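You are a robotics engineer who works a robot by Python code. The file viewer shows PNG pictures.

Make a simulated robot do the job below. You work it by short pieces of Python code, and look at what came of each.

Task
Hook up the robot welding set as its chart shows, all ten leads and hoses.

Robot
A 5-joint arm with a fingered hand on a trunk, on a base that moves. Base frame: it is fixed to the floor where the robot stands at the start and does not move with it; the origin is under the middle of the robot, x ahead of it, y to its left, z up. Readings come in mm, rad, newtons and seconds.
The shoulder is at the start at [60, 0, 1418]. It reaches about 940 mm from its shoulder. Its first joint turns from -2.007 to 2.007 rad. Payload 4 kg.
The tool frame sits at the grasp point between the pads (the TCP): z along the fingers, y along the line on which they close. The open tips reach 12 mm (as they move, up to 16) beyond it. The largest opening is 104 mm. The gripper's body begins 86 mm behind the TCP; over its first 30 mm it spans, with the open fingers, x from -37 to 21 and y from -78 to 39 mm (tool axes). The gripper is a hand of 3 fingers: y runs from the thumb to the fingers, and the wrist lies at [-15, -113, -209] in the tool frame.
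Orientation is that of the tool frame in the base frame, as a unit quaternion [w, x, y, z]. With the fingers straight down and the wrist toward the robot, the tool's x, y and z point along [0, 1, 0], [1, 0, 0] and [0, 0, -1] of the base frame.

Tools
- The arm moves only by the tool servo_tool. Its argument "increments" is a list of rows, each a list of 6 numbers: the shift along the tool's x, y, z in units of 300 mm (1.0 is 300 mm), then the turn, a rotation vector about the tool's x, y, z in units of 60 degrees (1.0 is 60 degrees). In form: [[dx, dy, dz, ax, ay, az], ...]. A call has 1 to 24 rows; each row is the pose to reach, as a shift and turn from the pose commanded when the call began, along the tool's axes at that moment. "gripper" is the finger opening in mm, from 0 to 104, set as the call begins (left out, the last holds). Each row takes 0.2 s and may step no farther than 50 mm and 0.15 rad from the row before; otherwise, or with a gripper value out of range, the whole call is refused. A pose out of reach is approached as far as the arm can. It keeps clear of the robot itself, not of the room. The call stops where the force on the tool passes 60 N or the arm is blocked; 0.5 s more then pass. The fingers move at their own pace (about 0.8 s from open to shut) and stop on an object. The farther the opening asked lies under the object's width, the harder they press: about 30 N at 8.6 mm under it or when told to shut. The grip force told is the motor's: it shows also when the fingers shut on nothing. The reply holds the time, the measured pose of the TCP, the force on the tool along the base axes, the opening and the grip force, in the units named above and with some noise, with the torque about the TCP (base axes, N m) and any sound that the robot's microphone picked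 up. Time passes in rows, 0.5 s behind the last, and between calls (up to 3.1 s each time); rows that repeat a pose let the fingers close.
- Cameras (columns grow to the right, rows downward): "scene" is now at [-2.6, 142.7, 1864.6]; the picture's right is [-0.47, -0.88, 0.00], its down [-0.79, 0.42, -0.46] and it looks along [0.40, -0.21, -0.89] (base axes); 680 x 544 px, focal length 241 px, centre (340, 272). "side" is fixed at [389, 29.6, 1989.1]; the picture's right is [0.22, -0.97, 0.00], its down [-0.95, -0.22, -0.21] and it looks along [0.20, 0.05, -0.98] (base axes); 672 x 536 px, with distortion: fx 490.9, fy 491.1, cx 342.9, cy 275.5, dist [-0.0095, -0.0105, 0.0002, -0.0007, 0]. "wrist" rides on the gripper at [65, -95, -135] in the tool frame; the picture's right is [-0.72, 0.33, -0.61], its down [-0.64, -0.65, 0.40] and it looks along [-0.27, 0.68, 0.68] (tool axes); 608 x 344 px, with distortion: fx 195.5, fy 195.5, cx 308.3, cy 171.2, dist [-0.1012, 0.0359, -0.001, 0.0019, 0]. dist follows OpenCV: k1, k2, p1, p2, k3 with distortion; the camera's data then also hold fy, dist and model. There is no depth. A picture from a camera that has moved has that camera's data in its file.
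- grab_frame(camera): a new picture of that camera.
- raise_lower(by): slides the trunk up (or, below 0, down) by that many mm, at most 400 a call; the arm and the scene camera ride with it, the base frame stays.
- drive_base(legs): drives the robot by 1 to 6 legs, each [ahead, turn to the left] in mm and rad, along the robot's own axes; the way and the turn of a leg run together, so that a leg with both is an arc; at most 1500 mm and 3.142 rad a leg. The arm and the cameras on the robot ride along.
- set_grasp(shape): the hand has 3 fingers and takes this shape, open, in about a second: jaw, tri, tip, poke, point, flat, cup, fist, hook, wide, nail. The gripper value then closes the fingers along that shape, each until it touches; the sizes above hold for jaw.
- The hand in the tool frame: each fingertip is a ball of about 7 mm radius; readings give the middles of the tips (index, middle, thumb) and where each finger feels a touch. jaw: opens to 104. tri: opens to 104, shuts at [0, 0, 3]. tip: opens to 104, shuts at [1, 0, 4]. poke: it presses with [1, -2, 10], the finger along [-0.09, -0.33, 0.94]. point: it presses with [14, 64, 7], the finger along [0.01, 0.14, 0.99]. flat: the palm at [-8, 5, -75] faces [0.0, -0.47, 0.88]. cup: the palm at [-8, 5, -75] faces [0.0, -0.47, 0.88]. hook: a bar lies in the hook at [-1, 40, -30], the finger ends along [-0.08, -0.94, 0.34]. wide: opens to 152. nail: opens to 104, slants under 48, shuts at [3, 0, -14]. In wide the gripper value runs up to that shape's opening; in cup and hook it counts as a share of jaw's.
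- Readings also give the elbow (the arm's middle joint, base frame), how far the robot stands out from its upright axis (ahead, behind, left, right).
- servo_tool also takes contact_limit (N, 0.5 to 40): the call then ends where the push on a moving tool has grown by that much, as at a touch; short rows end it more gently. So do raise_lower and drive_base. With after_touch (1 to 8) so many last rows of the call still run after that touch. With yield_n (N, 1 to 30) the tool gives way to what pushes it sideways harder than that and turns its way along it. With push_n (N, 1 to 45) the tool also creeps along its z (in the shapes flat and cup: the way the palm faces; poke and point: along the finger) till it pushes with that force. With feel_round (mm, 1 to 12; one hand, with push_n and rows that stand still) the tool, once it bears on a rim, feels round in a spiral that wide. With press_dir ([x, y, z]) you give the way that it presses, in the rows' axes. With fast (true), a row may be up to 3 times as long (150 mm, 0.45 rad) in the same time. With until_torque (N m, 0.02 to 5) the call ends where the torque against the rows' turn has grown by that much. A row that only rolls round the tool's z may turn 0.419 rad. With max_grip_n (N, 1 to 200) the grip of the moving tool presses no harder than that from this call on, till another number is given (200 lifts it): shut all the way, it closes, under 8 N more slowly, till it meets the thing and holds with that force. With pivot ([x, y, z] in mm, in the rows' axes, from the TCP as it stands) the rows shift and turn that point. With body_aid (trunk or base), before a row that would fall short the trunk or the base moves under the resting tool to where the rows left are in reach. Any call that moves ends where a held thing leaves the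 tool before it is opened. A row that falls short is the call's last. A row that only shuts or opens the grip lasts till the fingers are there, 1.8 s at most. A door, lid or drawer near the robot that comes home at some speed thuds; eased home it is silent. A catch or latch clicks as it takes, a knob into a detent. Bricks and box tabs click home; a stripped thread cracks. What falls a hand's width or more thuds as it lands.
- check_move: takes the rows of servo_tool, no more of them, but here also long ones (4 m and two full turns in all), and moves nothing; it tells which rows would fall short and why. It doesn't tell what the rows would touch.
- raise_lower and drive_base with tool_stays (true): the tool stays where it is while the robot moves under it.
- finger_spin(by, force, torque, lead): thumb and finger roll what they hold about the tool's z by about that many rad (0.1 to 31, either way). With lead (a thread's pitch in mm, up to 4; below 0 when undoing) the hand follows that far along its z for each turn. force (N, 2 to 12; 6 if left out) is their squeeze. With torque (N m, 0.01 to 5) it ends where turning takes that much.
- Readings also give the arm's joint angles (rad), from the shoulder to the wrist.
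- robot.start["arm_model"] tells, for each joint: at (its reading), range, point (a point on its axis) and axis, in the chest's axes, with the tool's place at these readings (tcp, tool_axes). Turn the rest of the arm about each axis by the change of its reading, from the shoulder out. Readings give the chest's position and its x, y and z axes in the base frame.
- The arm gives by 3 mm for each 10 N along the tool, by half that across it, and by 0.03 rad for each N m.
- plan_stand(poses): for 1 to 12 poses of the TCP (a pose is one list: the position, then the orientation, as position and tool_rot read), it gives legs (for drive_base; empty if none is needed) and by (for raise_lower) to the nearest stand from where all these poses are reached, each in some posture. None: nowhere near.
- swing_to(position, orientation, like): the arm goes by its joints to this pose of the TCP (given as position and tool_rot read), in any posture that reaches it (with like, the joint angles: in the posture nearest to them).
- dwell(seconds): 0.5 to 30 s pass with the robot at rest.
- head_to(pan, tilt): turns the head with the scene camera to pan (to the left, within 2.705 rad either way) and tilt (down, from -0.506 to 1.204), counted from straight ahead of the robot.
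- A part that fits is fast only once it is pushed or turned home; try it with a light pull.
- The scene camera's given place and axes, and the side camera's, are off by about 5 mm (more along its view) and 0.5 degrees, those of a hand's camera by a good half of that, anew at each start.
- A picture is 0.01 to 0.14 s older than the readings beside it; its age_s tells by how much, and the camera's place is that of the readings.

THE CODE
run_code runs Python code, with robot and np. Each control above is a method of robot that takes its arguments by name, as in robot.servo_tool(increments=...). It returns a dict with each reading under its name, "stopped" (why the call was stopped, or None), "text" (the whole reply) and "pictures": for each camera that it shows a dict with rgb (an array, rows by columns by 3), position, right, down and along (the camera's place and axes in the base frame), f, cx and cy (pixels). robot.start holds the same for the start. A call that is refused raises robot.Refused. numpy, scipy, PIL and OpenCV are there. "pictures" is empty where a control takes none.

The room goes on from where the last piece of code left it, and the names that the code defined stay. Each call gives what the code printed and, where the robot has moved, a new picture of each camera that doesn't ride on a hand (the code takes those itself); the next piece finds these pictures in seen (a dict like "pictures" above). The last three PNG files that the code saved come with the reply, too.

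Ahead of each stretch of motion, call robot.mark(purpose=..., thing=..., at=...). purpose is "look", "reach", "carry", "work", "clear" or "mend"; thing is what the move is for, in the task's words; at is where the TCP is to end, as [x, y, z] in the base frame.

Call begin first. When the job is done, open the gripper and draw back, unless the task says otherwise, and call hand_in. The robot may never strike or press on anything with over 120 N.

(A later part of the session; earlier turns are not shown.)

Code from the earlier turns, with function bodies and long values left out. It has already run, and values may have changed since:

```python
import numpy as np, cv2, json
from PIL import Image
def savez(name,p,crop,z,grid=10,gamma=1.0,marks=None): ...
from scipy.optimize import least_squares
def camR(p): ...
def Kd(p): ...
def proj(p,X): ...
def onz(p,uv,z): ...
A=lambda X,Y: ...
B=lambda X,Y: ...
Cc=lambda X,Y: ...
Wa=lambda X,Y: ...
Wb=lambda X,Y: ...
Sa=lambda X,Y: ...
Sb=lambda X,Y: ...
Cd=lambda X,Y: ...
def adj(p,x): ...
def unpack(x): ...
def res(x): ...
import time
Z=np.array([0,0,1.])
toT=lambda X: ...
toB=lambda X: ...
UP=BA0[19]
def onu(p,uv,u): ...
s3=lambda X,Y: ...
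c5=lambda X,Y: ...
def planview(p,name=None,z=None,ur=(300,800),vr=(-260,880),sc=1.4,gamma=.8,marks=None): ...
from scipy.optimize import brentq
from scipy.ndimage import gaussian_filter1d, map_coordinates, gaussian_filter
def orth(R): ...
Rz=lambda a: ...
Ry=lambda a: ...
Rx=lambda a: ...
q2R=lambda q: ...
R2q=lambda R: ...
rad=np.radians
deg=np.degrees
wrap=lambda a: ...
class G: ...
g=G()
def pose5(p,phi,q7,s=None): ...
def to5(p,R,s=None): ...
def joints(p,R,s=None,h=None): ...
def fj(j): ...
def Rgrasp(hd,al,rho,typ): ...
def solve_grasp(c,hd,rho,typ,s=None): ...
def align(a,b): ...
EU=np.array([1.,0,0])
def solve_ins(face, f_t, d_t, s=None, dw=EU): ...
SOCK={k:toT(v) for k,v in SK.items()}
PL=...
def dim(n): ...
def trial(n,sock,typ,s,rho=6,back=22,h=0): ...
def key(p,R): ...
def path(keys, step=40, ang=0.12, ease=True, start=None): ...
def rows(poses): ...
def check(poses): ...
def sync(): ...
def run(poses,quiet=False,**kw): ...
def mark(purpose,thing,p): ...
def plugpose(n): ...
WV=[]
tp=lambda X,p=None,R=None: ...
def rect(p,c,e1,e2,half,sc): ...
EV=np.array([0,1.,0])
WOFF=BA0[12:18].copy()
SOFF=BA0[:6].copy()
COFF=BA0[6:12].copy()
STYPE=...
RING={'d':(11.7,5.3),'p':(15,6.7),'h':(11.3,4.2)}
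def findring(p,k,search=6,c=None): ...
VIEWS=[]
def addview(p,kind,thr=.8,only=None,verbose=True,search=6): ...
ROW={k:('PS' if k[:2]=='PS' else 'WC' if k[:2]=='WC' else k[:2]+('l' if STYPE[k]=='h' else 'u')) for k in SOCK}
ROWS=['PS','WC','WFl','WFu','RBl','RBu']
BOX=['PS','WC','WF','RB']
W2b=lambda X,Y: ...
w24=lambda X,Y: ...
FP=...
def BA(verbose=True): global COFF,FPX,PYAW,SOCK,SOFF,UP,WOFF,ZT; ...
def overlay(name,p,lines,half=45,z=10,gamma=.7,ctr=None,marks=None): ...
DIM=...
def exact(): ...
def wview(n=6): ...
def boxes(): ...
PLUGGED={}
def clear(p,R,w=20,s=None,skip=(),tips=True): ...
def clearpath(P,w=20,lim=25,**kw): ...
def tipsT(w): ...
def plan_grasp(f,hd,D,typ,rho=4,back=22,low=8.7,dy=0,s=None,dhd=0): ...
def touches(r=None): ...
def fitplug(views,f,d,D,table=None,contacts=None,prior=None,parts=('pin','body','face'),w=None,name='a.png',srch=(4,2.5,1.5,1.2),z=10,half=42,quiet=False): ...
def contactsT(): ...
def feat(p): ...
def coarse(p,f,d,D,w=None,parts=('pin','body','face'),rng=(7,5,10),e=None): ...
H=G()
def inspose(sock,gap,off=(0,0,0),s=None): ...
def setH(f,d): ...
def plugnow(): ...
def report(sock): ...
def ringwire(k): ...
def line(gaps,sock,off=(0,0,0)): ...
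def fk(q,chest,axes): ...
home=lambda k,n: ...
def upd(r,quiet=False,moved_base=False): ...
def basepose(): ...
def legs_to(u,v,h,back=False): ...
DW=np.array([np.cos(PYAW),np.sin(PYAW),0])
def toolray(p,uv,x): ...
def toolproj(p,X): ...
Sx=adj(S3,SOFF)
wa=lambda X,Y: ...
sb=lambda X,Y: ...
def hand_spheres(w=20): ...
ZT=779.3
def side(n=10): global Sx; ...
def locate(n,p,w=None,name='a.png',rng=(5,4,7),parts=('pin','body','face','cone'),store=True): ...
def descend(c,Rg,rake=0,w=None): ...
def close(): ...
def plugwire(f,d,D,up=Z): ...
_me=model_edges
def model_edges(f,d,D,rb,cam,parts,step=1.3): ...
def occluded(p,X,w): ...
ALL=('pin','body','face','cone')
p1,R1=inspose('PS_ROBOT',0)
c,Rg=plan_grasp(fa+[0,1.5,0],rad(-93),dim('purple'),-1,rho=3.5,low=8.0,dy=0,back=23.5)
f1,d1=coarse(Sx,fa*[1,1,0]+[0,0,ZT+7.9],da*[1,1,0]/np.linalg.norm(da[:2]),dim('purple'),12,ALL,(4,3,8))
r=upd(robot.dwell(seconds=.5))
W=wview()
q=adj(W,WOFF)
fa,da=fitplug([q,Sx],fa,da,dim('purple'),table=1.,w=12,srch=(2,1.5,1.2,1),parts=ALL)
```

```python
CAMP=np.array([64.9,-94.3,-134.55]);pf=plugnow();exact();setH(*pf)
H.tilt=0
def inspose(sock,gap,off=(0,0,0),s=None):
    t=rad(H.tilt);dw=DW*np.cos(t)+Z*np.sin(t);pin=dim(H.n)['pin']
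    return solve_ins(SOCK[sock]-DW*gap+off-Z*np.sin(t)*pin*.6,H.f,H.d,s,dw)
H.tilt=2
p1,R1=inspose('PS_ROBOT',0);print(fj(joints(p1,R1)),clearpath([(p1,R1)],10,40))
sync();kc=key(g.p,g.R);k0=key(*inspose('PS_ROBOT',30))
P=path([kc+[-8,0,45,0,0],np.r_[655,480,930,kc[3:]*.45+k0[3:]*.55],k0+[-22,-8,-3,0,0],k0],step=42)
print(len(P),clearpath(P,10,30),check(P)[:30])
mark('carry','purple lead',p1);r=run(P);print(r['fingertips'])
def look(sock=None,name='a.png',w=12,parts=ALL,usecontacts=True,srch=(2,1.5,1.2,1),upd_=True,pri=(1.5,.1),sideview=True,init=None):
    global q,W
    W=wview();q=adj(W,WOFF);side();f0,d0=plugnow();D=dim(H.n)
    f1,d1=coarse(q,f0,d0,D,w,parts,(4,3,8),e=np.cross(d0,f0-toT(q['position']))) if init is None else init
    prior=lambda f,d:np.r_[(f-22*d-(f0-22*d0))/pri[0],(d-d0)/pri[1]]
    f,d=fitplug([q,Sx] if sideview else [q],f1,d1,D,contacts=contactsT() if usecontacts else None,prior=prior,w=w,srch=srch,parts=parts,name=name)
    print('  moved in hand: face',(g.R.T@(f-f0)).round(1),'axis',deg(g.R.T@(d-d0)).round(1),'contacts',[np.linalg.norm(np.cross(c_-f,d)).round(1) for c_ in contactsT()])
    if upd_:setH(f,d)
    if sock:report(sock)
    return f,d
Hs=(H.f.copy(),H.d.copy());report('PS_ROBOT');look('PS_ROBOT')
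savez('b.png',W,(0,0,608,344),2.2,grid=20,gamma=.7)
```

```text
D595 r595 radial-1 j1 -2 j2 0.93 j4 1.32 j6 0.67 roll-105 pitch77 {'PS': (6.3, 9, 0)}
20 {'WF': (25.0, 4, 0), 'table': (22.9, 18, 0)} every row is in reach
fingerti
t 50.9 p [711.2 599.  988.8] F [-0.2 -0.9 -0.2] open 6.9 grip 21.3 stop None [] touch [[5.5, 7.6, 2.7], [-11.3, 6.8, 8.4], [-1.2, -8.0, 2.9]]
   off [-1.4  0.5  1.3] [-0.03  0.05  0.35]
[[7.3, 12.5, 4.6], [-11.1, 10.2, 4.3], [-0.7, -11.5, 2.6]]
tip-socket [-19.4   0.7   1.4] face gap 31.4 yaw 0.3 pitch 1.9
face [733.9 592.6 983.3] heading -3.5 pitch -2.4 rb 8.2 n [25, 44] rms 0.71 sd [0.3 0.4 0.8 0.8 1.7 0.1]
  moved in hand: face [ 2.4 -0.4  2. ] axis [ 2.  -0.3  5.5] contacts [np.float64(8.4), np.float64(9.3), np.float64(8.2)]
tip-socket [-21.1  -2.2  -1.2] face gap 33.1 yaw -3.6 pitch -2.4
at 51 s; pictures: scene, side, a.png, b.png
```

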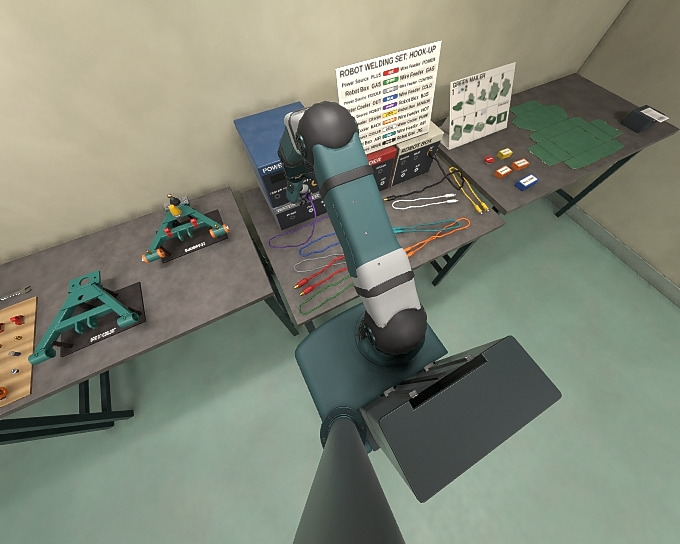

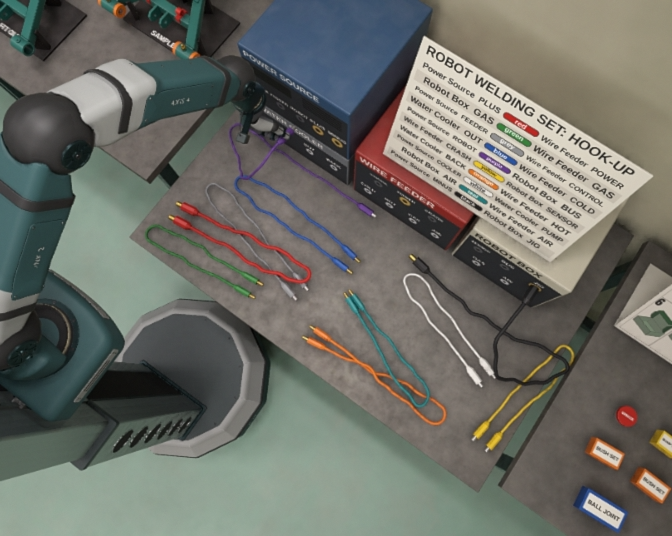

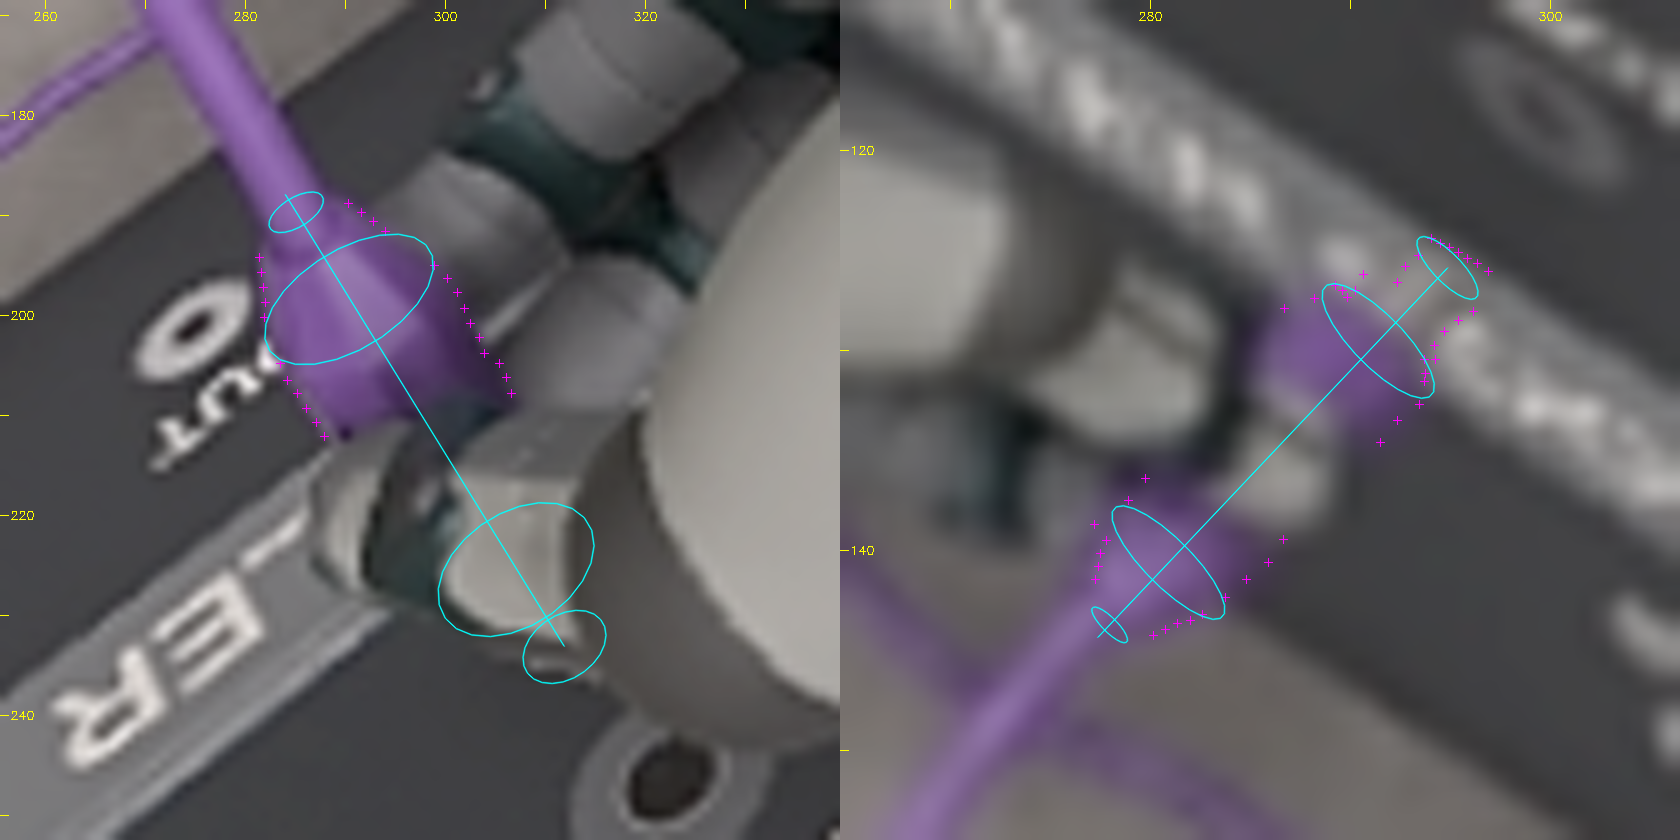

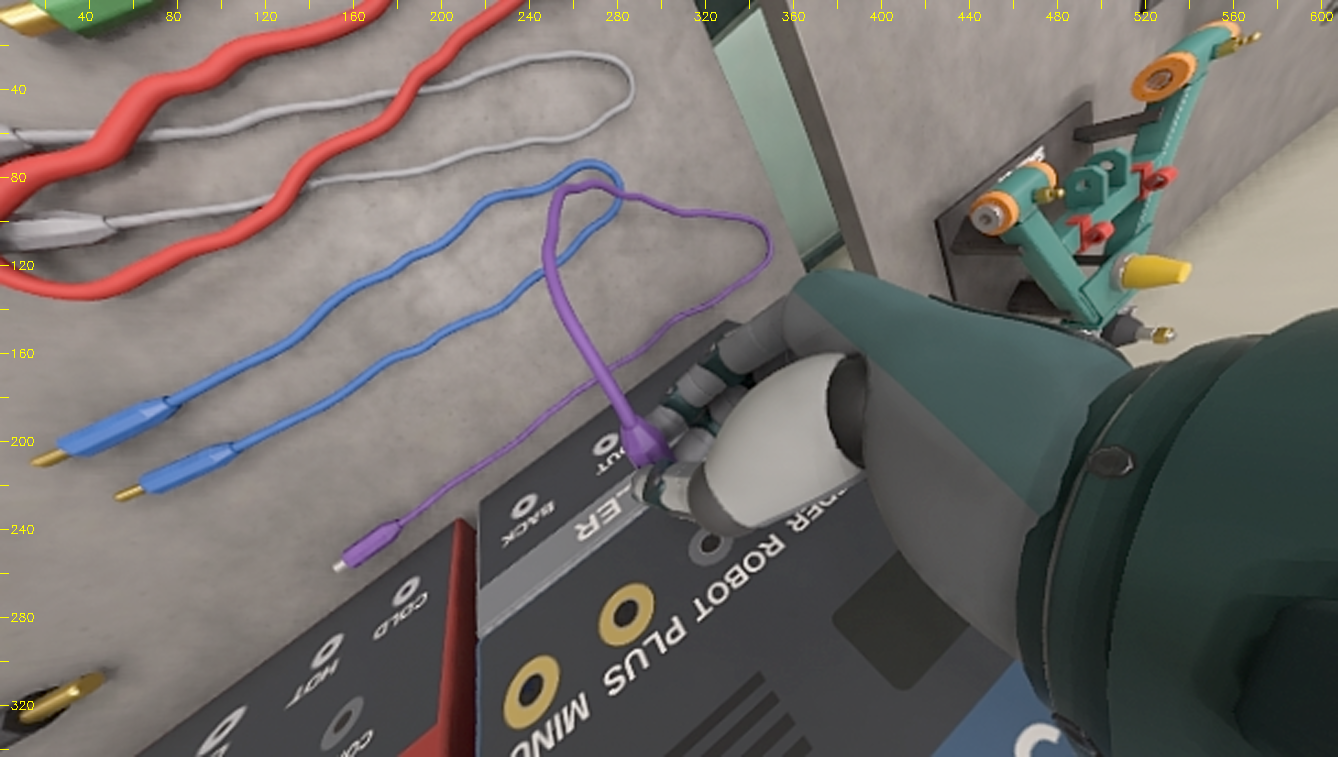

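```python
def ringcheck(p,ks=None,thr=.93):
    out={}
    for k in ks or SOCK:
        if k in PLUGGED or np.linalg.norm(toB(SOCK[k])-p['position'])>330:continue
        r_=findring(p,k,3)
        if r_ is not None and r_[1]>thr:out[k]=(-r_[2]).round(1)
    print('ring offsets (v,z)',out);return out
def heard(n=1):return [x for l in g.log[-n:] for x in l['text'].split('\n') if x.startswith('heard')]
def insert(sock,off=(0,0,0),limit=23,over=8,rise=2.2,z0=.4):
    sync();pin=dim(H.n)['pin'];f,d=plugnow();gap=(SOCK[sock]-f)@DW
    gs=list(np.linspace(gap,pin+3,max(2,int(np.ceil((gap-pin-3)/4.8))+1))[1:]) if gap>pin+4 else []
    g0=gs[-1] if gs else gap
    gs+=list(np.linspace(g0,-over,int(np.ceil((g0+over)/4))+1)[1:])
    P=[inspose(sock,x,np.array(off,float)+Z*(z0+rise*np.clip((pin-3-x)/(pin-3+over),0,1))) for x in gs]
    # spread the first correction over two rows
    if len(P)>3 and gap>pin+8:
        k=(key(*inspose(sock,gap,np.array(off,float)))*.65+key(g.cp,g.cR)*.35);k[0]=P[0][0][0];P[0]=(k[:3],pose5(k[:3],k[3],k[4]))
    mark('work',H.n.rstrip('12')+' lead',inspose(sock,0)[0])
    r=run(P,contact_limit=limit);report(sock);print(heard(),r['fingertips']);return r
ringcheck(q)
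H.tilt=0;print(clearpath([inspose('PS_ROBOT',0)],10,40))
r=insert('PS_ROBOT')
def showhome(sock,name='a.png'):
    global q,W
    W=wview();q=adj(W,WOFF);side();L=plugwire(SOCK[sock],DW,dim(H.n))
    im1=overlay(None,q,L,half=42,z=10);im2=overlay(None,Sx,L,half=21,z=20)
    Hh=max(im1.shape[0],im2.shape[0]);Image.fromarray(np.hstack([np.pad(i,((0,Hh-i.shape[0]),(0,0),(0,0))) for i in(im1,im2)])).save(name)
showhome('PS_ROBOT')
```

```text
ring offsets (v,z) {'PS_PLUS': array([-1.8,  1.2]), 'PS_MINUS': array([-1.8,  1.2])}
{'PS': (5.7, 9, 0)}
t 53.6 p [736.7 597.9 989.1] F [-2.5  0.3 -0.9] open 8.4 grip 30.4 stop stopped in row 10: the force on the tool changed by as much as was asked; the commanded pose now lies on the row's line, as far along as the tool got [] touch [[4.2, 11.0, 4.0], [-7.0, 7.3, 10.0], [6.1, -4.9, 2.5]]
tip-socket [ 5.  -1.   0.4] face gap 7.0 yaw 0.0 pitch -0.2
[] [[3.4, 14.7, 4.0], [-11.1, 9.0, 4.0], [6.8, -8.7, 0.3]]
at 54 s; pictures: scene, side, a.png
```

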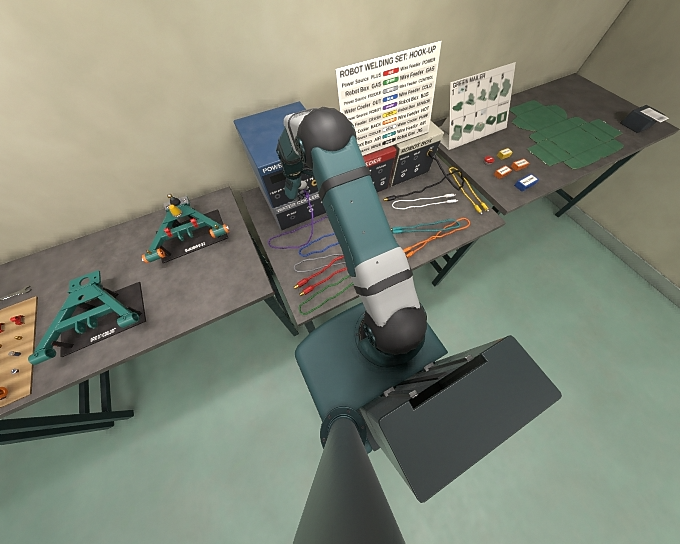

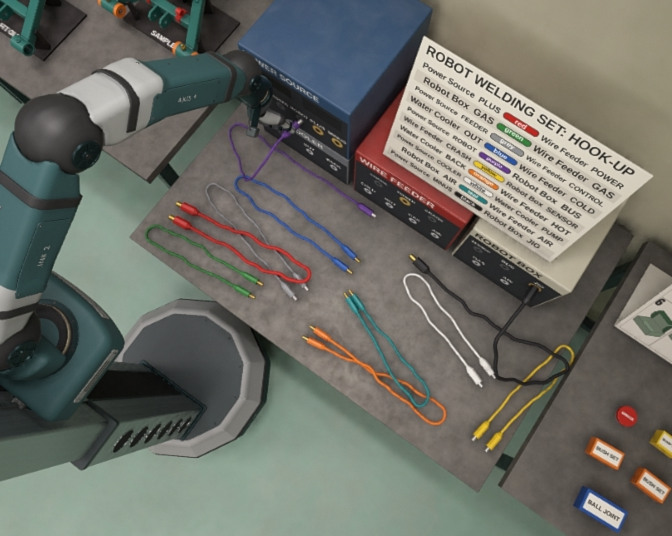

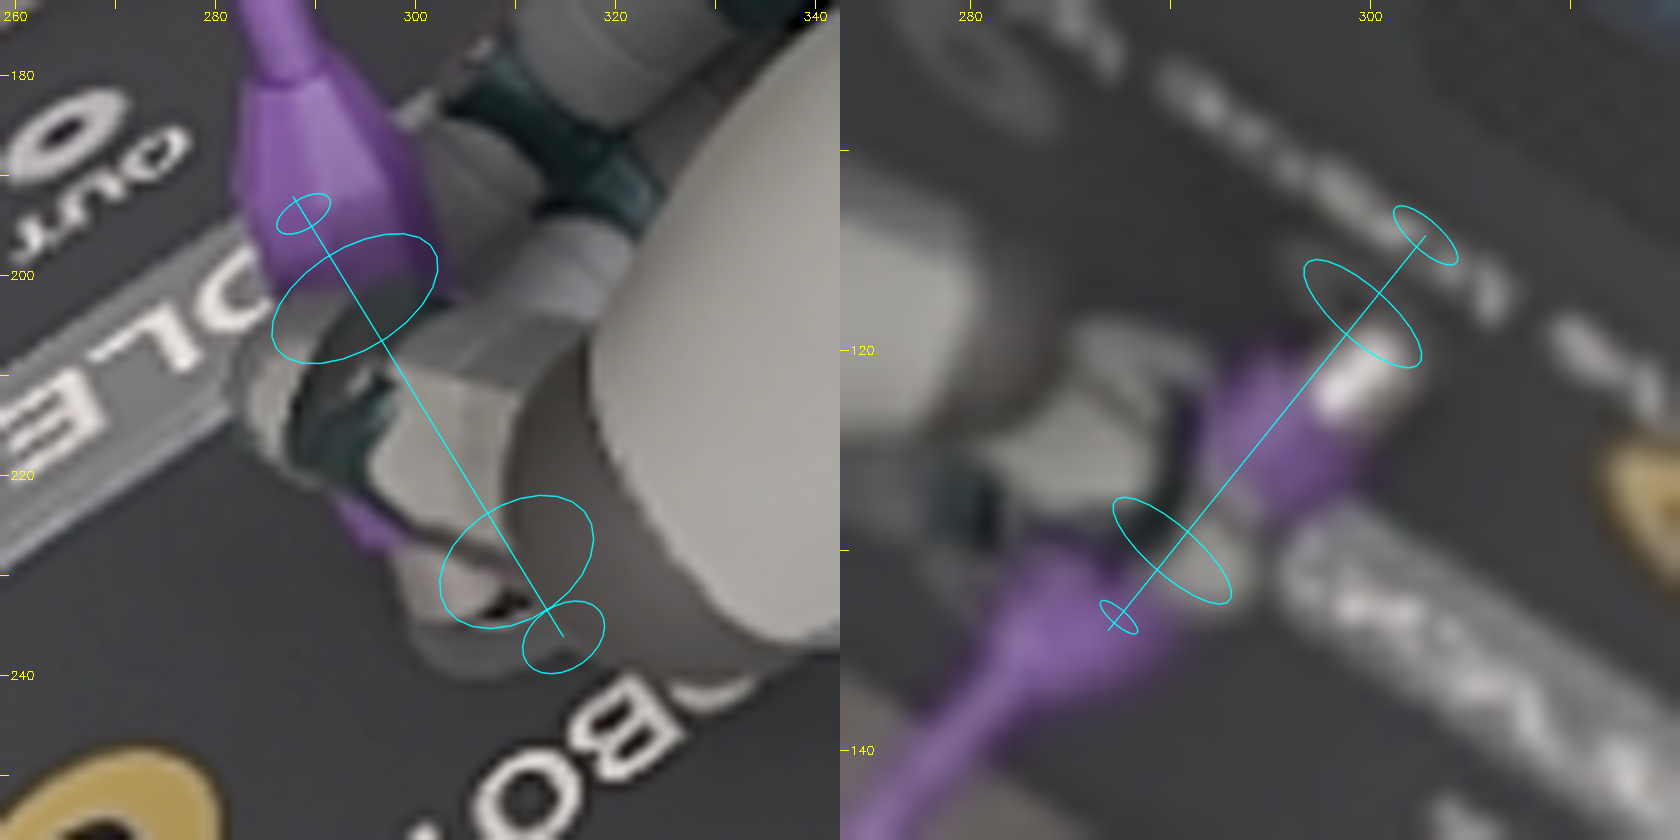

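```python
print(W['position'],W['age_s'])
for i in range(3):
    p=robot.grab_frame(camera='wrist')['pictures']['wrist'];print(p['position'],p['along'],p['age_s']);time.sleep(.3)
def camfix(p,ks=None,verbose=True,thr=.9,sp=1.0):
    q0=adj(p,WOFF);ob={}
    for k in ks or SOCK:
        if k in PLUGGED or np.linalg.norm(toB(SOCK[k])-p['position'])>480:continue
        r_=findring(q0,k,3)
        if r_ is not None and r_[1]>thr and np.abs(r_[2]).max()<7:ob[k]=r_[0]
    def rs(x):
        c=adj(p,WOFF+x);return np.r_[np.ravel([(proj(c,toB(SOCK[k]))-ob[k])/.15 for k in ob]),x[:3]/sp,x[3:]/.0015]
    o=least_squares(rs,np.zeros(6),x_scale=[1,1,1,.003,.003,.003],loss='soft_l1')
    if verbose:print('camfix',list(ob),(o.x*[1,1,1,57.3,57.3,57.3]).round(2),'res',np.abs(o.fun[:-6]*.15).max().round(2) if ob else None)
    return o.x,ob
for p in WV:
    if np.linalg.norm(p['tp']-SOCK['RB_JIG'])>45:print(p['tp'].round(0),end=' ');camfix(p)
```

```text
[ 809.1  300.9 1131.5] 0.025
[ 809.1  300.8 1131.5] [ 0.492  0.021 -0.87 ] 0.031
[ 809.1  300.8 1131.5] [ 0.492  0.021 -0.87 ] 0.031
[ 809.1  300.8 1131.5] [ 0.492  0.021 -0.87 ] 0.031
[ 654.  252. 1058.] camfix ['PS_FEEDER', 'PS_ROBOT', 'PS_PLUS', 'PS_MINUS', 'WC_BACK', 'WF_CONTROL', 'WF_POWER', 'WF_CRASH', 'WF_COLD', 'WF_HOT', 'WF_GAS', 'RB_BUS', 'RB_GAS'] [ 0.1   0.02 -0.18  0.01 -0.02  0.02] res 0.08
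[653. 251. 878.] camfix ['WC_OUT', 'WC_BACK', 'WF_CONTROL', 'WF_POWER', 'WF_COLD', 'WF_HOT'] [-1.23  0.44  0.06 -0.01 -0.02 -0.01] res 0.03
[667. 258. 801.] camfix ['WF_POWER', 'WF_COLD', 'WF_HOT', 'WF_GAS'] [-1.48  0.05 -0.19  0.01 -0.04  0.01] res 0.07
[654. 258. 794.] camfix ['WF_POWER', 'WF_COLD', 'WF_HOT', 'WF_GAS'] [-0.41 -0.22  0.24  0.01 -0.02  0.03] res 0.08
[650. 262. 793.] camfix ['WF_POWER', 'WF_COLD', 'WF_HOT', 'WF_GAS', 'RB_SENSOR'] [ 1.04  0.19 -0.43  0.03 -0.05  0.06] res 0.16
[668. -57. 914.] camfix ['RB_AIR'] [ 0.12 -0.02  0.07  0.    0.   -0.  ] res 0.0
[722. -54. 917.] camfix [] [0. 0. 0. 0. 0. 0.] res None
[696. -86. 975.] camfix ['RB_SENSOR'] [-0.18  0.26 -0.37 -0.01 -0.01 -0.  ] res 0.01
[ 535.  467. 1010.] camfix ['PS_ROBOT', 'PS_PLUS', 'PS_MINUS', 'WC_PUMP', 'WC_OUT', 'WC_BACK', 'WF_COLD'] [-0.22 -0.06  0.13 -0.   -0.01  0.08] res 0.1
[694. 390. 823.] camfix ['WC_BACK', 'WF_AIR', 'RB_GAS'] [ 0.1  -0.18 -0.23  0.01 -0.04  0.08] res 0.08
[691. 387. 796.] camfix ['WC_BACK', 'WF_AIR', 'RB_GAS'] [ 0.1  -0.57 -0.19  0.01 -0.03  0.06] res 0.04
[693. 388. 795.] camfix ['WC_BACK', 'RB_GAS'] [-0.77 -0.2   0.4   0.02 -0.12  0.07] res 0.07
[694. 387. 793.] camfix ['WC_BACK', 'RB_GAS'] [-0.15 -0.44 -1.56 -0.   -0.02  0.04] res 0.03
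[711. 599. 989.] camfix ['PS_PLUS', 'PS_MINUS', 'WC_OUT', 'WC_BACK', 'WF_CONTROL', 'WF_COLD', 'WF_HOT', 'WF_GAS'] [ 0.91 -1.55  1.25 -0.03  0.03 -0.  ] res 0.12
[738. 598. 989.] camfix ['PS_PLUS', 'PS_MINUS', 'WC_PUMP', 'WC_OUT', 'WC_BACK', 'WF_CONTROL', 'WF_COLD', 'WF_HOT', 'WF_GAS'] [ 0.13 -1.73  0.63 -0.05  0.08  0.04] res 0.12
at 54 s; pictures: none, as the robot has not moved
```

```python
have=[id(v['p']) for v in VIEWS]
for p in WV:
    if id(p) not in have and np.linalg.norm(p['tp']-SOCK['RB_JIG'])>45:
        x,ob=camfix(p,verbose=False)
        if len(ob)>=2:VIEWS.append(dict(p=p,kind='w',ob=ob))
src=open('/dev/null').read()
def BA(verbose=True):
    global WOFF,SOFF,COFF,SOCK,ZTB,UP,PYAW,FPX,NU,DW
    nv=len(VIEWS);nm=list(SOCK);fn=list(FP)
    def un(x):
        offs={'s':x[:6],'c':x[6:12],'w':x[12:18]};yaw=x[18];zt=x[19];ub=x[20:24];zr=x[24:30];vs=x[30:50]
        S={k:np.array([ub[BOX.index(k[:2])]-yaw*(vs[i]-330),vs[i],zr[ROWS.index(ROW[k])]]) for i,k in enumerate(nm)}
        f=x[50:50+2*len(fn)].reshape(-1,2);F={k:np.r_[f[i],zt+FP[k][0]] for i,k in enumerate(fn)}
        return offs,S,F,x[50+2*len(fn):].reshape(nv,6)
    def rs(x):
        offs,S,F,nu=un(x);r=[];cams=[adj(v['p'],offs[v['kind']]+nu[i]) for i,v in enumerate(VIEWS)]
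        for v,c in zip(VIEWS,cams):
            if v['ob']:r.append(((proj(c,toB([S[k] for k in v['ob']]))-np.array(list(v['ob'].values())))/{'w':.07,'s':.08,'c':.12}[v['kind']]).ravel())
        for k in fn:
            for i,uv in FP[k][1].items():r.append((proj(cams[i],toB(F[k]))-uv)/.4)
        r.append(x[:18]/np.array([3,3,6,.006,.006,.006]*2+[2,2,3,.005,.005,.005]))
        r.append((nu/np.array([[.01]*3+[1e-5]*3 if v['kind']=='s' else [.8]*3+[.0008]*3 for v in VIEWS])).ravel())
        r.append((x[20:24]-x[20:24].mean())/.5)
        return np.concatenate(r)
    x0=np.r_[SOFF,COFF,WOFF,PYAW,ZT,[UP]*4,[np.mean([SOCK[k][2] for k in nm if ROW[k]==w]) for w in ROWS],[SOCK[k][1] for k in nm],np.ravel([FPX[k][:2] for k in fn]),np.zeros(6*nv)]
    o=least_squares(rs,x0,x_scale='jac',loss='soft_l1',max_nfev=25);x=o.x;sd=np.sqrt(np.diag(np.linalg.inv(o.jac.T@o.jac)))
    offs,SOCK,FPX,NU=un(x);SOFF,COFF,WOFF=offs['s'].copy(),offs['c'].copy(),offs['w'].copy();ZTB=x[19];UP=x[20:24].mean();PYAW=x[18];DW=np.array([np.cos(PYAW),np.sin(PYAW),0])
    if verbose:
        print('cost',o.cost,len(o.fun));print(x[:18].reshape(3,6)*[1,1,1,57.3,57.3,57.3]);print('sd w',sd[12:18]*[1,1,1,57.3,57.3,57.3]);print('yaw',deg(x[18]),'zt',x[19],'u',x[20:24],'z',x[24:30],'sd',sd[18:31])
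        print((NU*[1,1,1,57.3,57.3,57.3]).round(2))
    return o
for k in FP:FP[k]=({7.7:7.0,8.5:7.9,11:10.2,0:0}[FP[k][0]],FP[k][1])
t0=time.time();o=BA();print(time.time()-t0,{k:v.round(1).tolist() for k,v in SOCK.items()})
```

```text
cost 54.6775377761887 462
[[ 0.144 -1.458 -2.13   0.146 -0.114 -0.259]
 [-2.763 -0.863 -3.095 -0.298 -0.265  0.123]
 [-0.59   1.201 -0.474 -0.313  0.125 -0.136]]
sd w [0.59  0.52  0.907 0.043 0.034 0.057]
yaw 0.08949701457033014 zt 780.3820498239643 u [767.416 767.116 767.207 767.007] z [984.071 838.975 833.954 914.09  834.13  914.298] sd [0.001 0.947 0.575 0.582 0.577 0.599 0.904 0.816 0.802 0.853 0.82  0.865 0.731]
[[-0.   -0.   -0.   -0.   -0.    0.  ]
 [-0.03 -0.11 -0.08  0.   -0.    0.  ]
 [-0.05  0.02  0.05 -0.    0.    0.  ]
 [ 1.29 -0.09  0.23 -0.01  0.05 -0.03]
 [ 0.12  0.   -0.18  0.01 -0.01  0.  ]
 [-1.16  0.4   0.04 -0.03 -0.02 -0.04]
 [ 0.03 -0.14 -0.24 -0.01  0.03 -0.07]
 [-0.08  0.04 -0.01 -0.01 -0.01  0.06]
 [-1.39  0.   -0.05  0.   -0.04  0.  ]
 [-0.35 -0.21  0.38  0.02 -0.01  0.02]
 [ 1.09  0.13 -0.44  0.01 -0.02  0.03]
 [ 0.08 -0.1  -0.17  0.01 -0.03  0.06]
 [ 0.09 -0.52 -0.12  0.01 -0.02  0.03]
 [-0.77 -0.04  0.41  0.03 -0.11  0.04]
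 [-0.2  -0.68 -1.34 -0.05  0.01  0.02]
 [ 0.96 -1.26  1.23  0.    0.02 -0.01]
 [ 0.18 -1.37  0.65  0.    0.07  0.03]]
16.208856344223022 {'PS_COOLER': [766.8, 704.1, 984.1], 'PS_FEEDER': [766.9, 648.9, 984.1], 'PS_ROBOT': [767.0, 593.9, 984.1], 'PS_PLUS': [767.1, 544.1, 984.1], 'PS_MINUS': [767.2, 491.1, 984.1], 'WC_PUMP': [766.6, 668.8, 839.0], 'WC_OUT': [766.7, 578.8, 839.0], 'WC_BACK': [766.8, 503.9, 839.0], 'WF_CONTROL': [767.1, 373.9, 914.1], 'WF_POWER': [767.3, 298.6, 914.1], 'WF_CRASH': [767.4, 223.4, 914.1], 'WF_COLD': [767.1, 398.8, 834.0], 'WF_HOT': [767.2, 333.8, 834.0], 'WF_GAS': [767.3, 263.6, 834.0], 'WF_AIR': [767.4, 198.3, 834.0], 'RB_SENSOR': [767.4, 98.2, 914.3], 'RB_BUS': [767.5, 27.7, 914.3], 'RB_JIG': [767.6, -52.5, 914.3], 'RB_GAS': [767.4, 77.9, 834.1], 'RB_AIR': [767.5, -2.3, 834.1]}
at 54 s; pictures: none, as the robot has not moved
```

```python
ZT=780.0
LAB={k:SOCK[k]+Z*(RING[STYPE[k]][0]+8) for k in SOCK}
for i,v in enumerate((705,665,625,585)):LAB['tWC%d'%i]=np.array([UP,v-20,918])
for i,v in enumerate((405,365,325,285,245)):LAB['tWF%d'%i]=np.array([UP,v,982])
for i,v in enumerate((100,60,20,-20)):LAB['tRB%d'%i]=np.array([UP,v,982])
def rect2(p,c,hw,hh,sc=2):
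    X,Y=np.meshgrid(np.arange(-hw,hw+1e-6,1/sc),np.arange(-hh,hh+1e-6,1/sc));P3=c-X.reshape(-1,1)*EV-Y.reshape(-1,1)*Z
    uv=proj(p,toB(P3)).astype(np.float32).reshape(*X.shape,2);Hh,Wd=p['fl'].shape[:2]
    if (toB(c)-p['position'])@p['along']<40 or uv.min()<2 or uv[...,0].max()>Wd-3 or uv[...,1].max()>Hh-3:return None
    if occluded(p,P3[::97]-EU,40).any():return None
    return cv2.remap(p['fl'][...,1].astype(np.float32),uv[...,0],uv[...,1],cv2.INTER_CUBIC)
def resol(p,c):
    uv0=proj(p,toB(c));return np.linalg.svd(np.array([proj(p,toB(c+e))-uv0 for e in(EV,Z)]))[1][1]
REF={}
def learn(q_,ks=None):
    for k in ks or LAB:
        im=rect2(q_,LAB[k],19,7)
        if im is None:continue
        rs_=resol(q_,LAB[k])
        if im.std()>8 and rs_>.3 and rs_>REF.get(k,(0,))[0]:REF[k]=(rs_,im)
for i,v in enumerate(VIEWS):
    if v['kind']=='w' and len(v['ob'])>=4:learn(adj(v['p'],WOFF+NU[i]))
print({k:round(v[0],2) for k,v in REF.items()})
ks=list(REF);ims=[cv2.resize(np.clip(REF[k][1],0,255).astype(np.uint8),None,fx=2,fy=2) for k in ks];ims+=[ims[0]*0]*(-len(ims)%6)
Image.fromarray(np.vstack([np.hstack(ims[i:i+6]) for i in range(0,len(ims),6)])).save('c.png')
def findlabel(p,k):
    im=rect2(p,LAB[k],23,11)
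    if im is None:return None
    rs_=resol(p,LAB[k])
    if rs_<.2:return None
    sg=2*.6/min(rs_,REF[k][0]);m=cv2.matchTemplate(gaussian_filter(im,sg*.5),gaussian_filter(REF[k][1],sg*.5),cv2.TM_CCOEFF_NORMED);y,x=np.unravel_index(m.argmax(),m.shape)
    if m.max()<.88 or min(x,y)==0 or max(x,y)==16:return None
    dx=.5*(m[y,x-1]-m[y,x+1])/(m[y,x-1]-2*m[y,x]+m[y,x+1]);dy=.5*(m[y-1,x]-m[y+1,x])/(m[y-1,x]-2*m[y,x]+m[y+1,x])
    return proj(p,toB(LAB[k]-EV*(x+dx-8)/2-Z*(y+dy-8)/2))
def camfix(p,verbose=True,thr=.9,sp=.8):
    q0=adj(p,WOFF);X=[];O=[];Sg=[];nr=0
    for k in SOCK:
        if k in PLUGGED or np.linalg.norm(toB(SOCK[k])-p['position'])>450 or occluded(q0,SOCK[k][None]-EU,30)[0]:continue
        r_=findring(q0,k,3)
        if r_ is not None and r_[1]>thr and np.abs(r_[2]).max()<7:X.append(SOCK[k]);O.append(r_[0]);Sg.append(.1);nr+=1
    for k in REF:
        if np.linalg.norm(toB(LAB[k])-p['position'])>450:continue
        uv=findlabel(q0,k)
        if uv is not None:X.append(LAB[k]);O.append(uv);Sg.append(.2)
    if not X:
        print('camfix: no landmarks');return np.zeros(6),None
    X=toB(X);O=np.array(O);Sg=np.array(Sg)[:,None]
    rs=lambda x:np.r_[((proj(adj(p,WOFF+x),X)-O)/Sg).ravel(),x[:3]/sp,x[3:]/.0008]
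    o=least_squares(rs,np.zeros(6),x_scale=[1,1,1,.003,.003,.003],loss='soft_l1');sd=np.sqrt(np.diag(np.linalg.inv(o.jac.T@o.jac)))[:3]
    if verbose:print('camfix rings',nr,'labels',len(X)-nr,o.x[:3].round(2),'sd',sd.round(2),'max res',np.abs(o.fun[:-6]).max().round(1))
    return o.x,nr
def wfix(n=6,verbose=True):
    # a wrist picture, registered on the panel; also sharpens the tool's place
    global W,q
    W=wview(n);x,nr=camfix(W,verbose);q=adj(W,WOFF+x);dp=toT(camR(W)@x[:3])
    q['tp']=W['tp']+dp;g.p=q['tp'].copy();g.R=W['tR'].copy();return q
pW=[p for p in WV if abs(p['tp'][0]-711)<2 and abs(p['tp'][1]-599)<2][0];x,_=camfix(pW);print(toT(camR(pW)@x[:3]))
for p in WV[:4]:camfix(p)
```

```text
{'PS_ROBOT': np.float64(0.64), 'PS_PLUS': np.float64(0.86), 'PS_MINUS': np.float64(0.58), 'WF_CONTROL': np.float64(0.78), 'WF_POWER': np.float64(0.87), 'tWF0': np.float64(0.43), 'tWF1': np.float64(0.44), 'tWF2': np.float64(1.0), 'tWF3': np.float64(1.02), 'WC_OUT': np.float64(0.45), 'WC_BACK': np.float64(0.47), 'WF_COLD': np.float64(0.76), 'WF_HOT': np.float64(0.83), 'tWF4': np.float64(1.0), 'RB_BUS': np.float64(0.47), 'RB_JIG': np.float64(0.57), 'tRB3': np.float64(1.09), 'WC_PUMP': np.float64(0.45), 'tWC1': np.float64(0.53), 'tWC2': np.float64(0.51), 'tWC3': np.float64(0.49), 'WF_CRASH': np.float64(1.08), 'WF_GAS': np.float64(0.87)}
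camfix rings 7 labels 4 [ 0.96 -1.23  1.23] sd [0.15 0.2  0.21] max res 0.7
[ 0.041  1.716 -0.999]
camfix rings 9 labels 11 [ 0.05 -0.01 -0.37] sd [0.24 0.25 0.19] max res 1.3
camfix rings 6 labels 8 [-1.2   0.53  0.04] sd [0.18 0.19 0.19] max res 0.8
camfix rings 4 labels 3 [-1.47  0.01 -0.05] sd [0.21 0.18 0.17] max res 0.3
camfix rings 4 labels 4 [-0.35 -0.28  0.39] sd [0.2  0.19 0.17] max res 0.5
at 54 s; pictures: c.png
```

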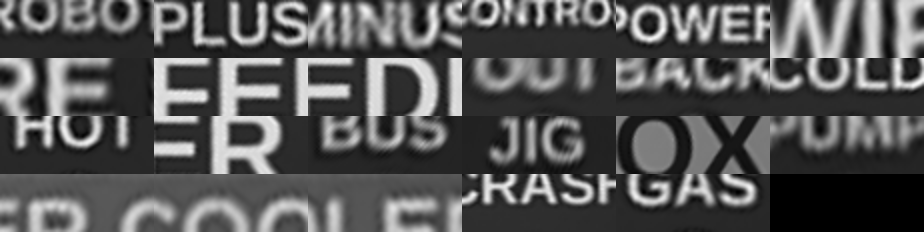

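```python
sync();mark('mend','purple lead',g.p+[-10,0,0])
r=run([(g.cp+[-5,0,0],g.cR),(g.cp+[-10,0,0],g.cR)]);print(r['fingertips'])
wfix();side()
def pair(L=(),name='a.png',ctr=None,gamma=.7):
    f0,d0=plugnow();c_=toB(f0-18*d0 if ctr is None else ctr)
    im1=overlay(None,q,L,half=42,z=10,ctr=proj(q,c_),gamma=gamma);im2=overlay(None,Sx,L,half=21,z=20,ctr=proj(Sx,c_),gamma=gamma)
    Hh=max(im1.shape[0],im2.shape[0]);Image.fromarray(np.hstack([np.pad(i,((0,Hh-i.shape[0]),(0,0),(0,0))) for i in(im1,im2)])).save(name)
pair(name='b.png')
```

```text
t 54.5 p [728.7 597.9 988.9] F [ 0.6 -0.4 -0.5] open 6.3 grip 24.1 stop None [] touch [None, None, None]
   off [ 2.   0.  -0.1] [-0.   -0.65 -0.06]
[[6.0, 4.5, 2.3], [-10.8, 5.0, 2.7], [-1.7, -0.1, -0.6]]
camfix rings 8 labels 6 [ 1.13 -1.24  0.97] sd [0.13 0.18 0.16] max res 1.1
at 55 s; pictures: scene, side, b.png
```

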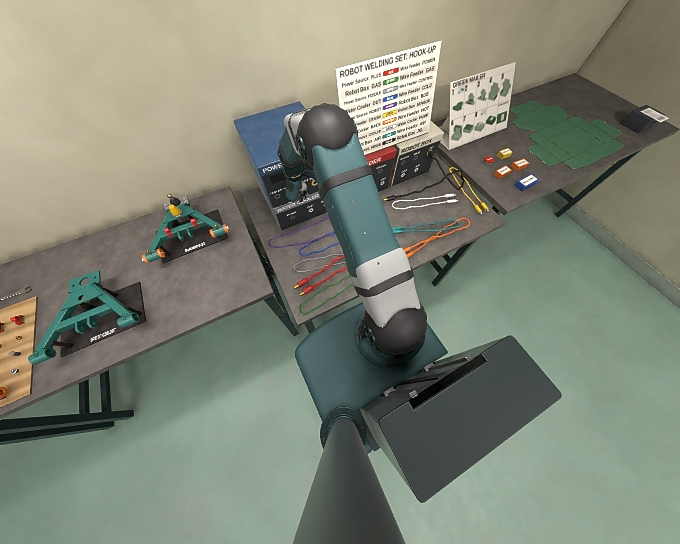

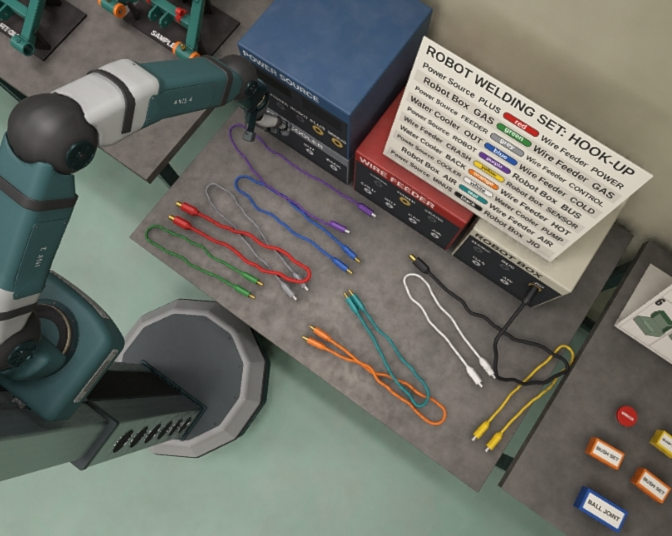

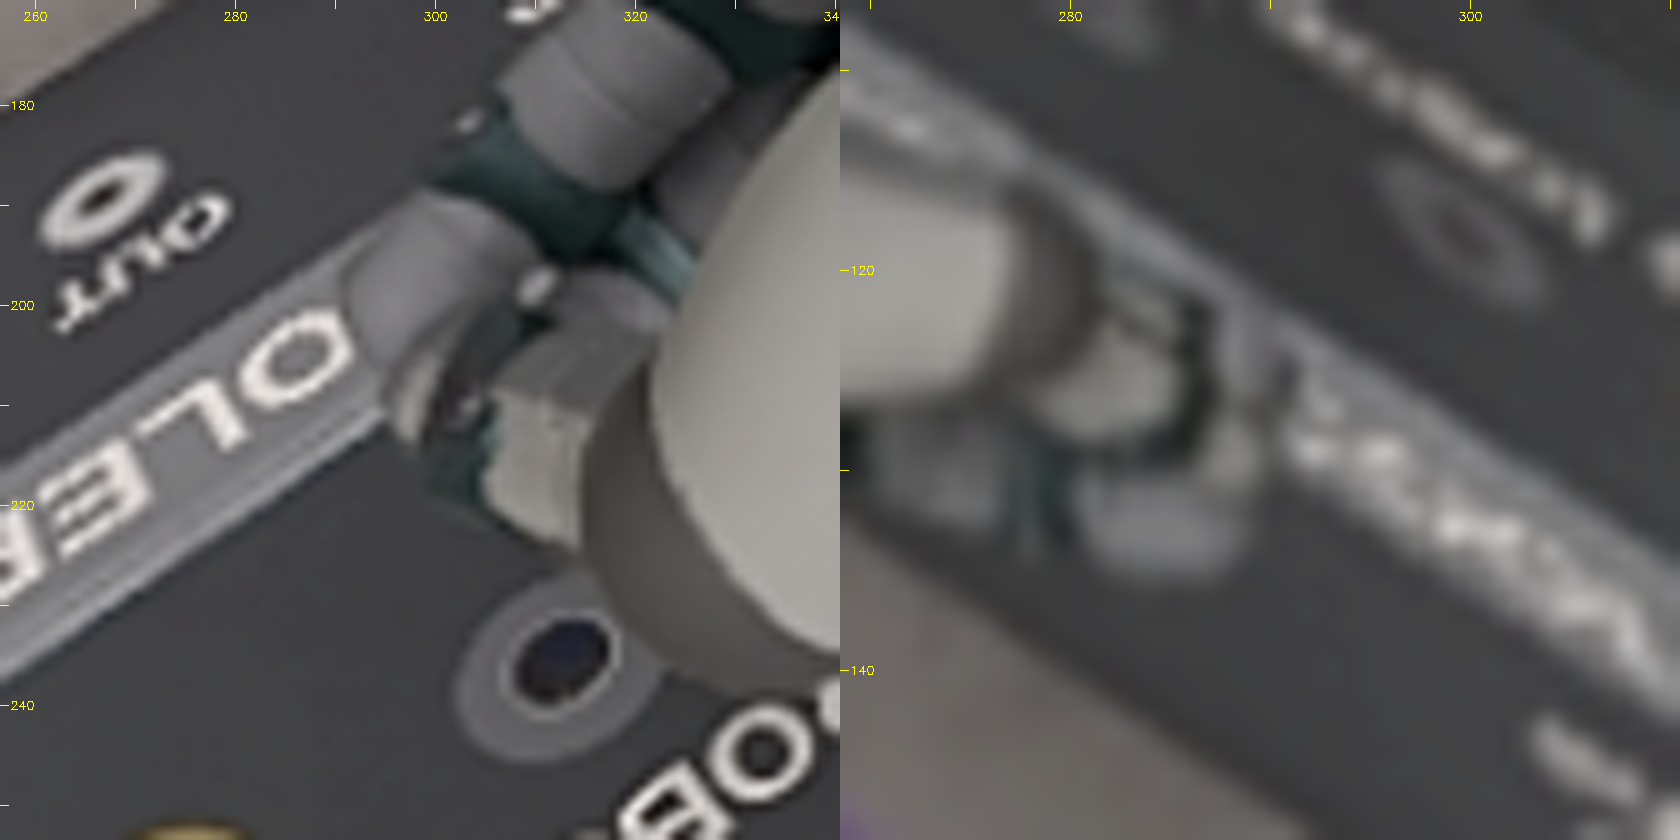

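```python
planview(Sx,'a.png',ur=(520,780),vr=(280,840),sc=2.6)
def guess(n,tip,rear):
    t=np.array(tip,float);d_=t-rear;d_/=np.linalg.norm(d_);f_=t-d_*dim(n)['pin'];PL[n]=(f_[0],f_[1],deg(np.arctan2(d_[1],d_[0])))
```

```text
at 55 s; pictures: a.png
```

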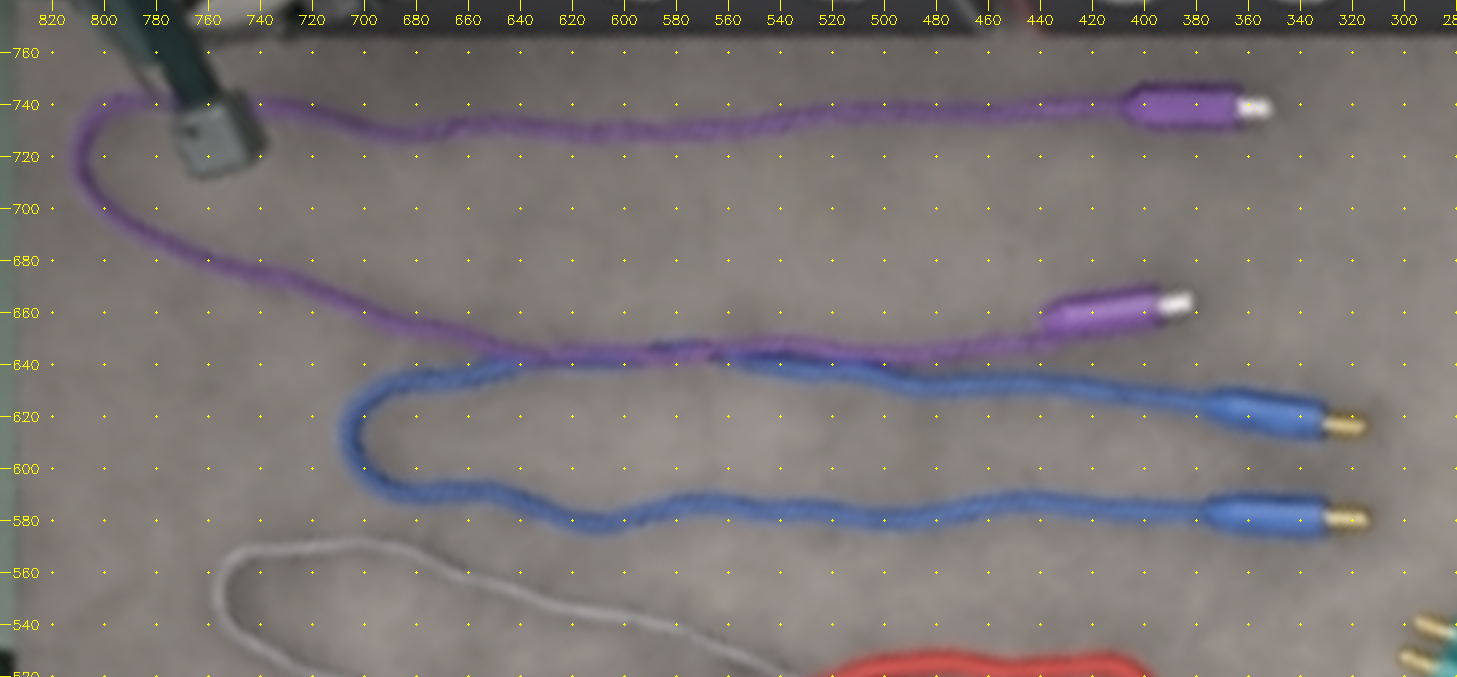

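```python
def plan_grasp(f,hd,D,typ,alpha=None,rho=None,back=26,low=7.4,dy=0,s=None,w=None,quiet=False):
    d=np.array([np.cos(hd),np.sin(hd),0]);c=f-back*d+Z*3;hh=hd;w=2*D['r'] if w is None else w;r_=rad(3 if rho is None else rho)
    for i in range(4):
        if alpha is None:al,R=solve_grasp(c,hd,r_,typ,s)
        else:
            al=rad(alpha);hh=brentq(lambda h_:to5(c,Rgrasp(h_,al,r_,typ),s)[2],hd-1.,hd+1.);R=Rgrasp(hh,al,r_,typ)
        t=tipsT(2*D['r'])@R.T
        if rho is None:r_+=(t[2,2]-t[:2,2].min()-.6)/(2*D['r']+14)*(1 if i<3 else 0)
        yh=R[:,1]*[1,1,0];yh/=np.linalg.norm(yh);mid=(t[2]+(t[0]+t[1])/2)/2
        c=f-back*d+yh*(dy-mid@yh);c[2]=ZT+low-t[:,2].min()
    if not quiet:print('alpha %.1f rho %.1f turn %.1f'%(deg(al),deg(r_),deg(wrap(hh-hd))),fj(joints(c,R,s)),'tips along',((c+t-f)@d).round(1),'height',(c[2]+t[:,2]-ZT).round(1))
    return c,R
guess('purple2',(664,382),(657,435));side();locate('purple2',Sx,name='a.png',parts=('pin','body','face'))
f,d,hd=plugpose('purple2');GP=dict(typ=-1,alpha=14,dy=1.5);c,Rg=plan_grasp(f,hd,dim('purple'),**GP)
kg=key(c,Rg);sync();kc=key(g.p,g.R)
P=path([kc+[-40,-20,-5,-.1,.2],kg+[-5,35,95,.1,-.2],kg+[0,0,28,0,0]],step=44)
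print(len(P),clearpath(P+[(c,Rg)],27,25))
mark('mend','purple lead',c);r=run(P,gripper=27)
wfix();locate('purple2',q,27,name='b.png',rng=(3,3,5),store=False);print(r['fingertips'])
```

```text
face [662.8 392.5 787.9] heading -81.8 pitch 0.0 rb 8.2 n [45] rms 0.68 sd [0.4 0.5 0.2 1.2 0.5 0.2]
alpha 14.0 rho 2.1 turn -14.0 D537 r478 radial-23 j1 -24 j2 1.22 j4 1.60 j6 -0.40 roll-22 pitch49 tips along [-26.9 -11.2 -28.7] height [ 7.4 11.8  8. ]
19 {'table': (-0.2, 18, 19)}
t 59.7 p [658.7 415.9 819.7] F [-0.1  0.6 -0.1] open 24.7 grip 0.0 stop None [] touch [None, None, None]
   off [-1.7 -2.2  0.2] [ 0.03  0.42 -0.41]
camfix rings 1 labels 3 [-0.35  0.35 -0.22] sd [0.25 0.21 0.2 ] max res 0.8
face [659.4 392.3 787.9] heading -86.9 pitch 0.0 rb 8.1 n [6] rms 0.51 sd [0.9 1.7 0.2 2.5 0.5 0.3]
[[6.1, 21.2, 3.9], [-10.8, 20.3, 4.0], [0.0, -21.0, 2.8]]
at 60 s; pictures: scene, side, a.png, b.png
```

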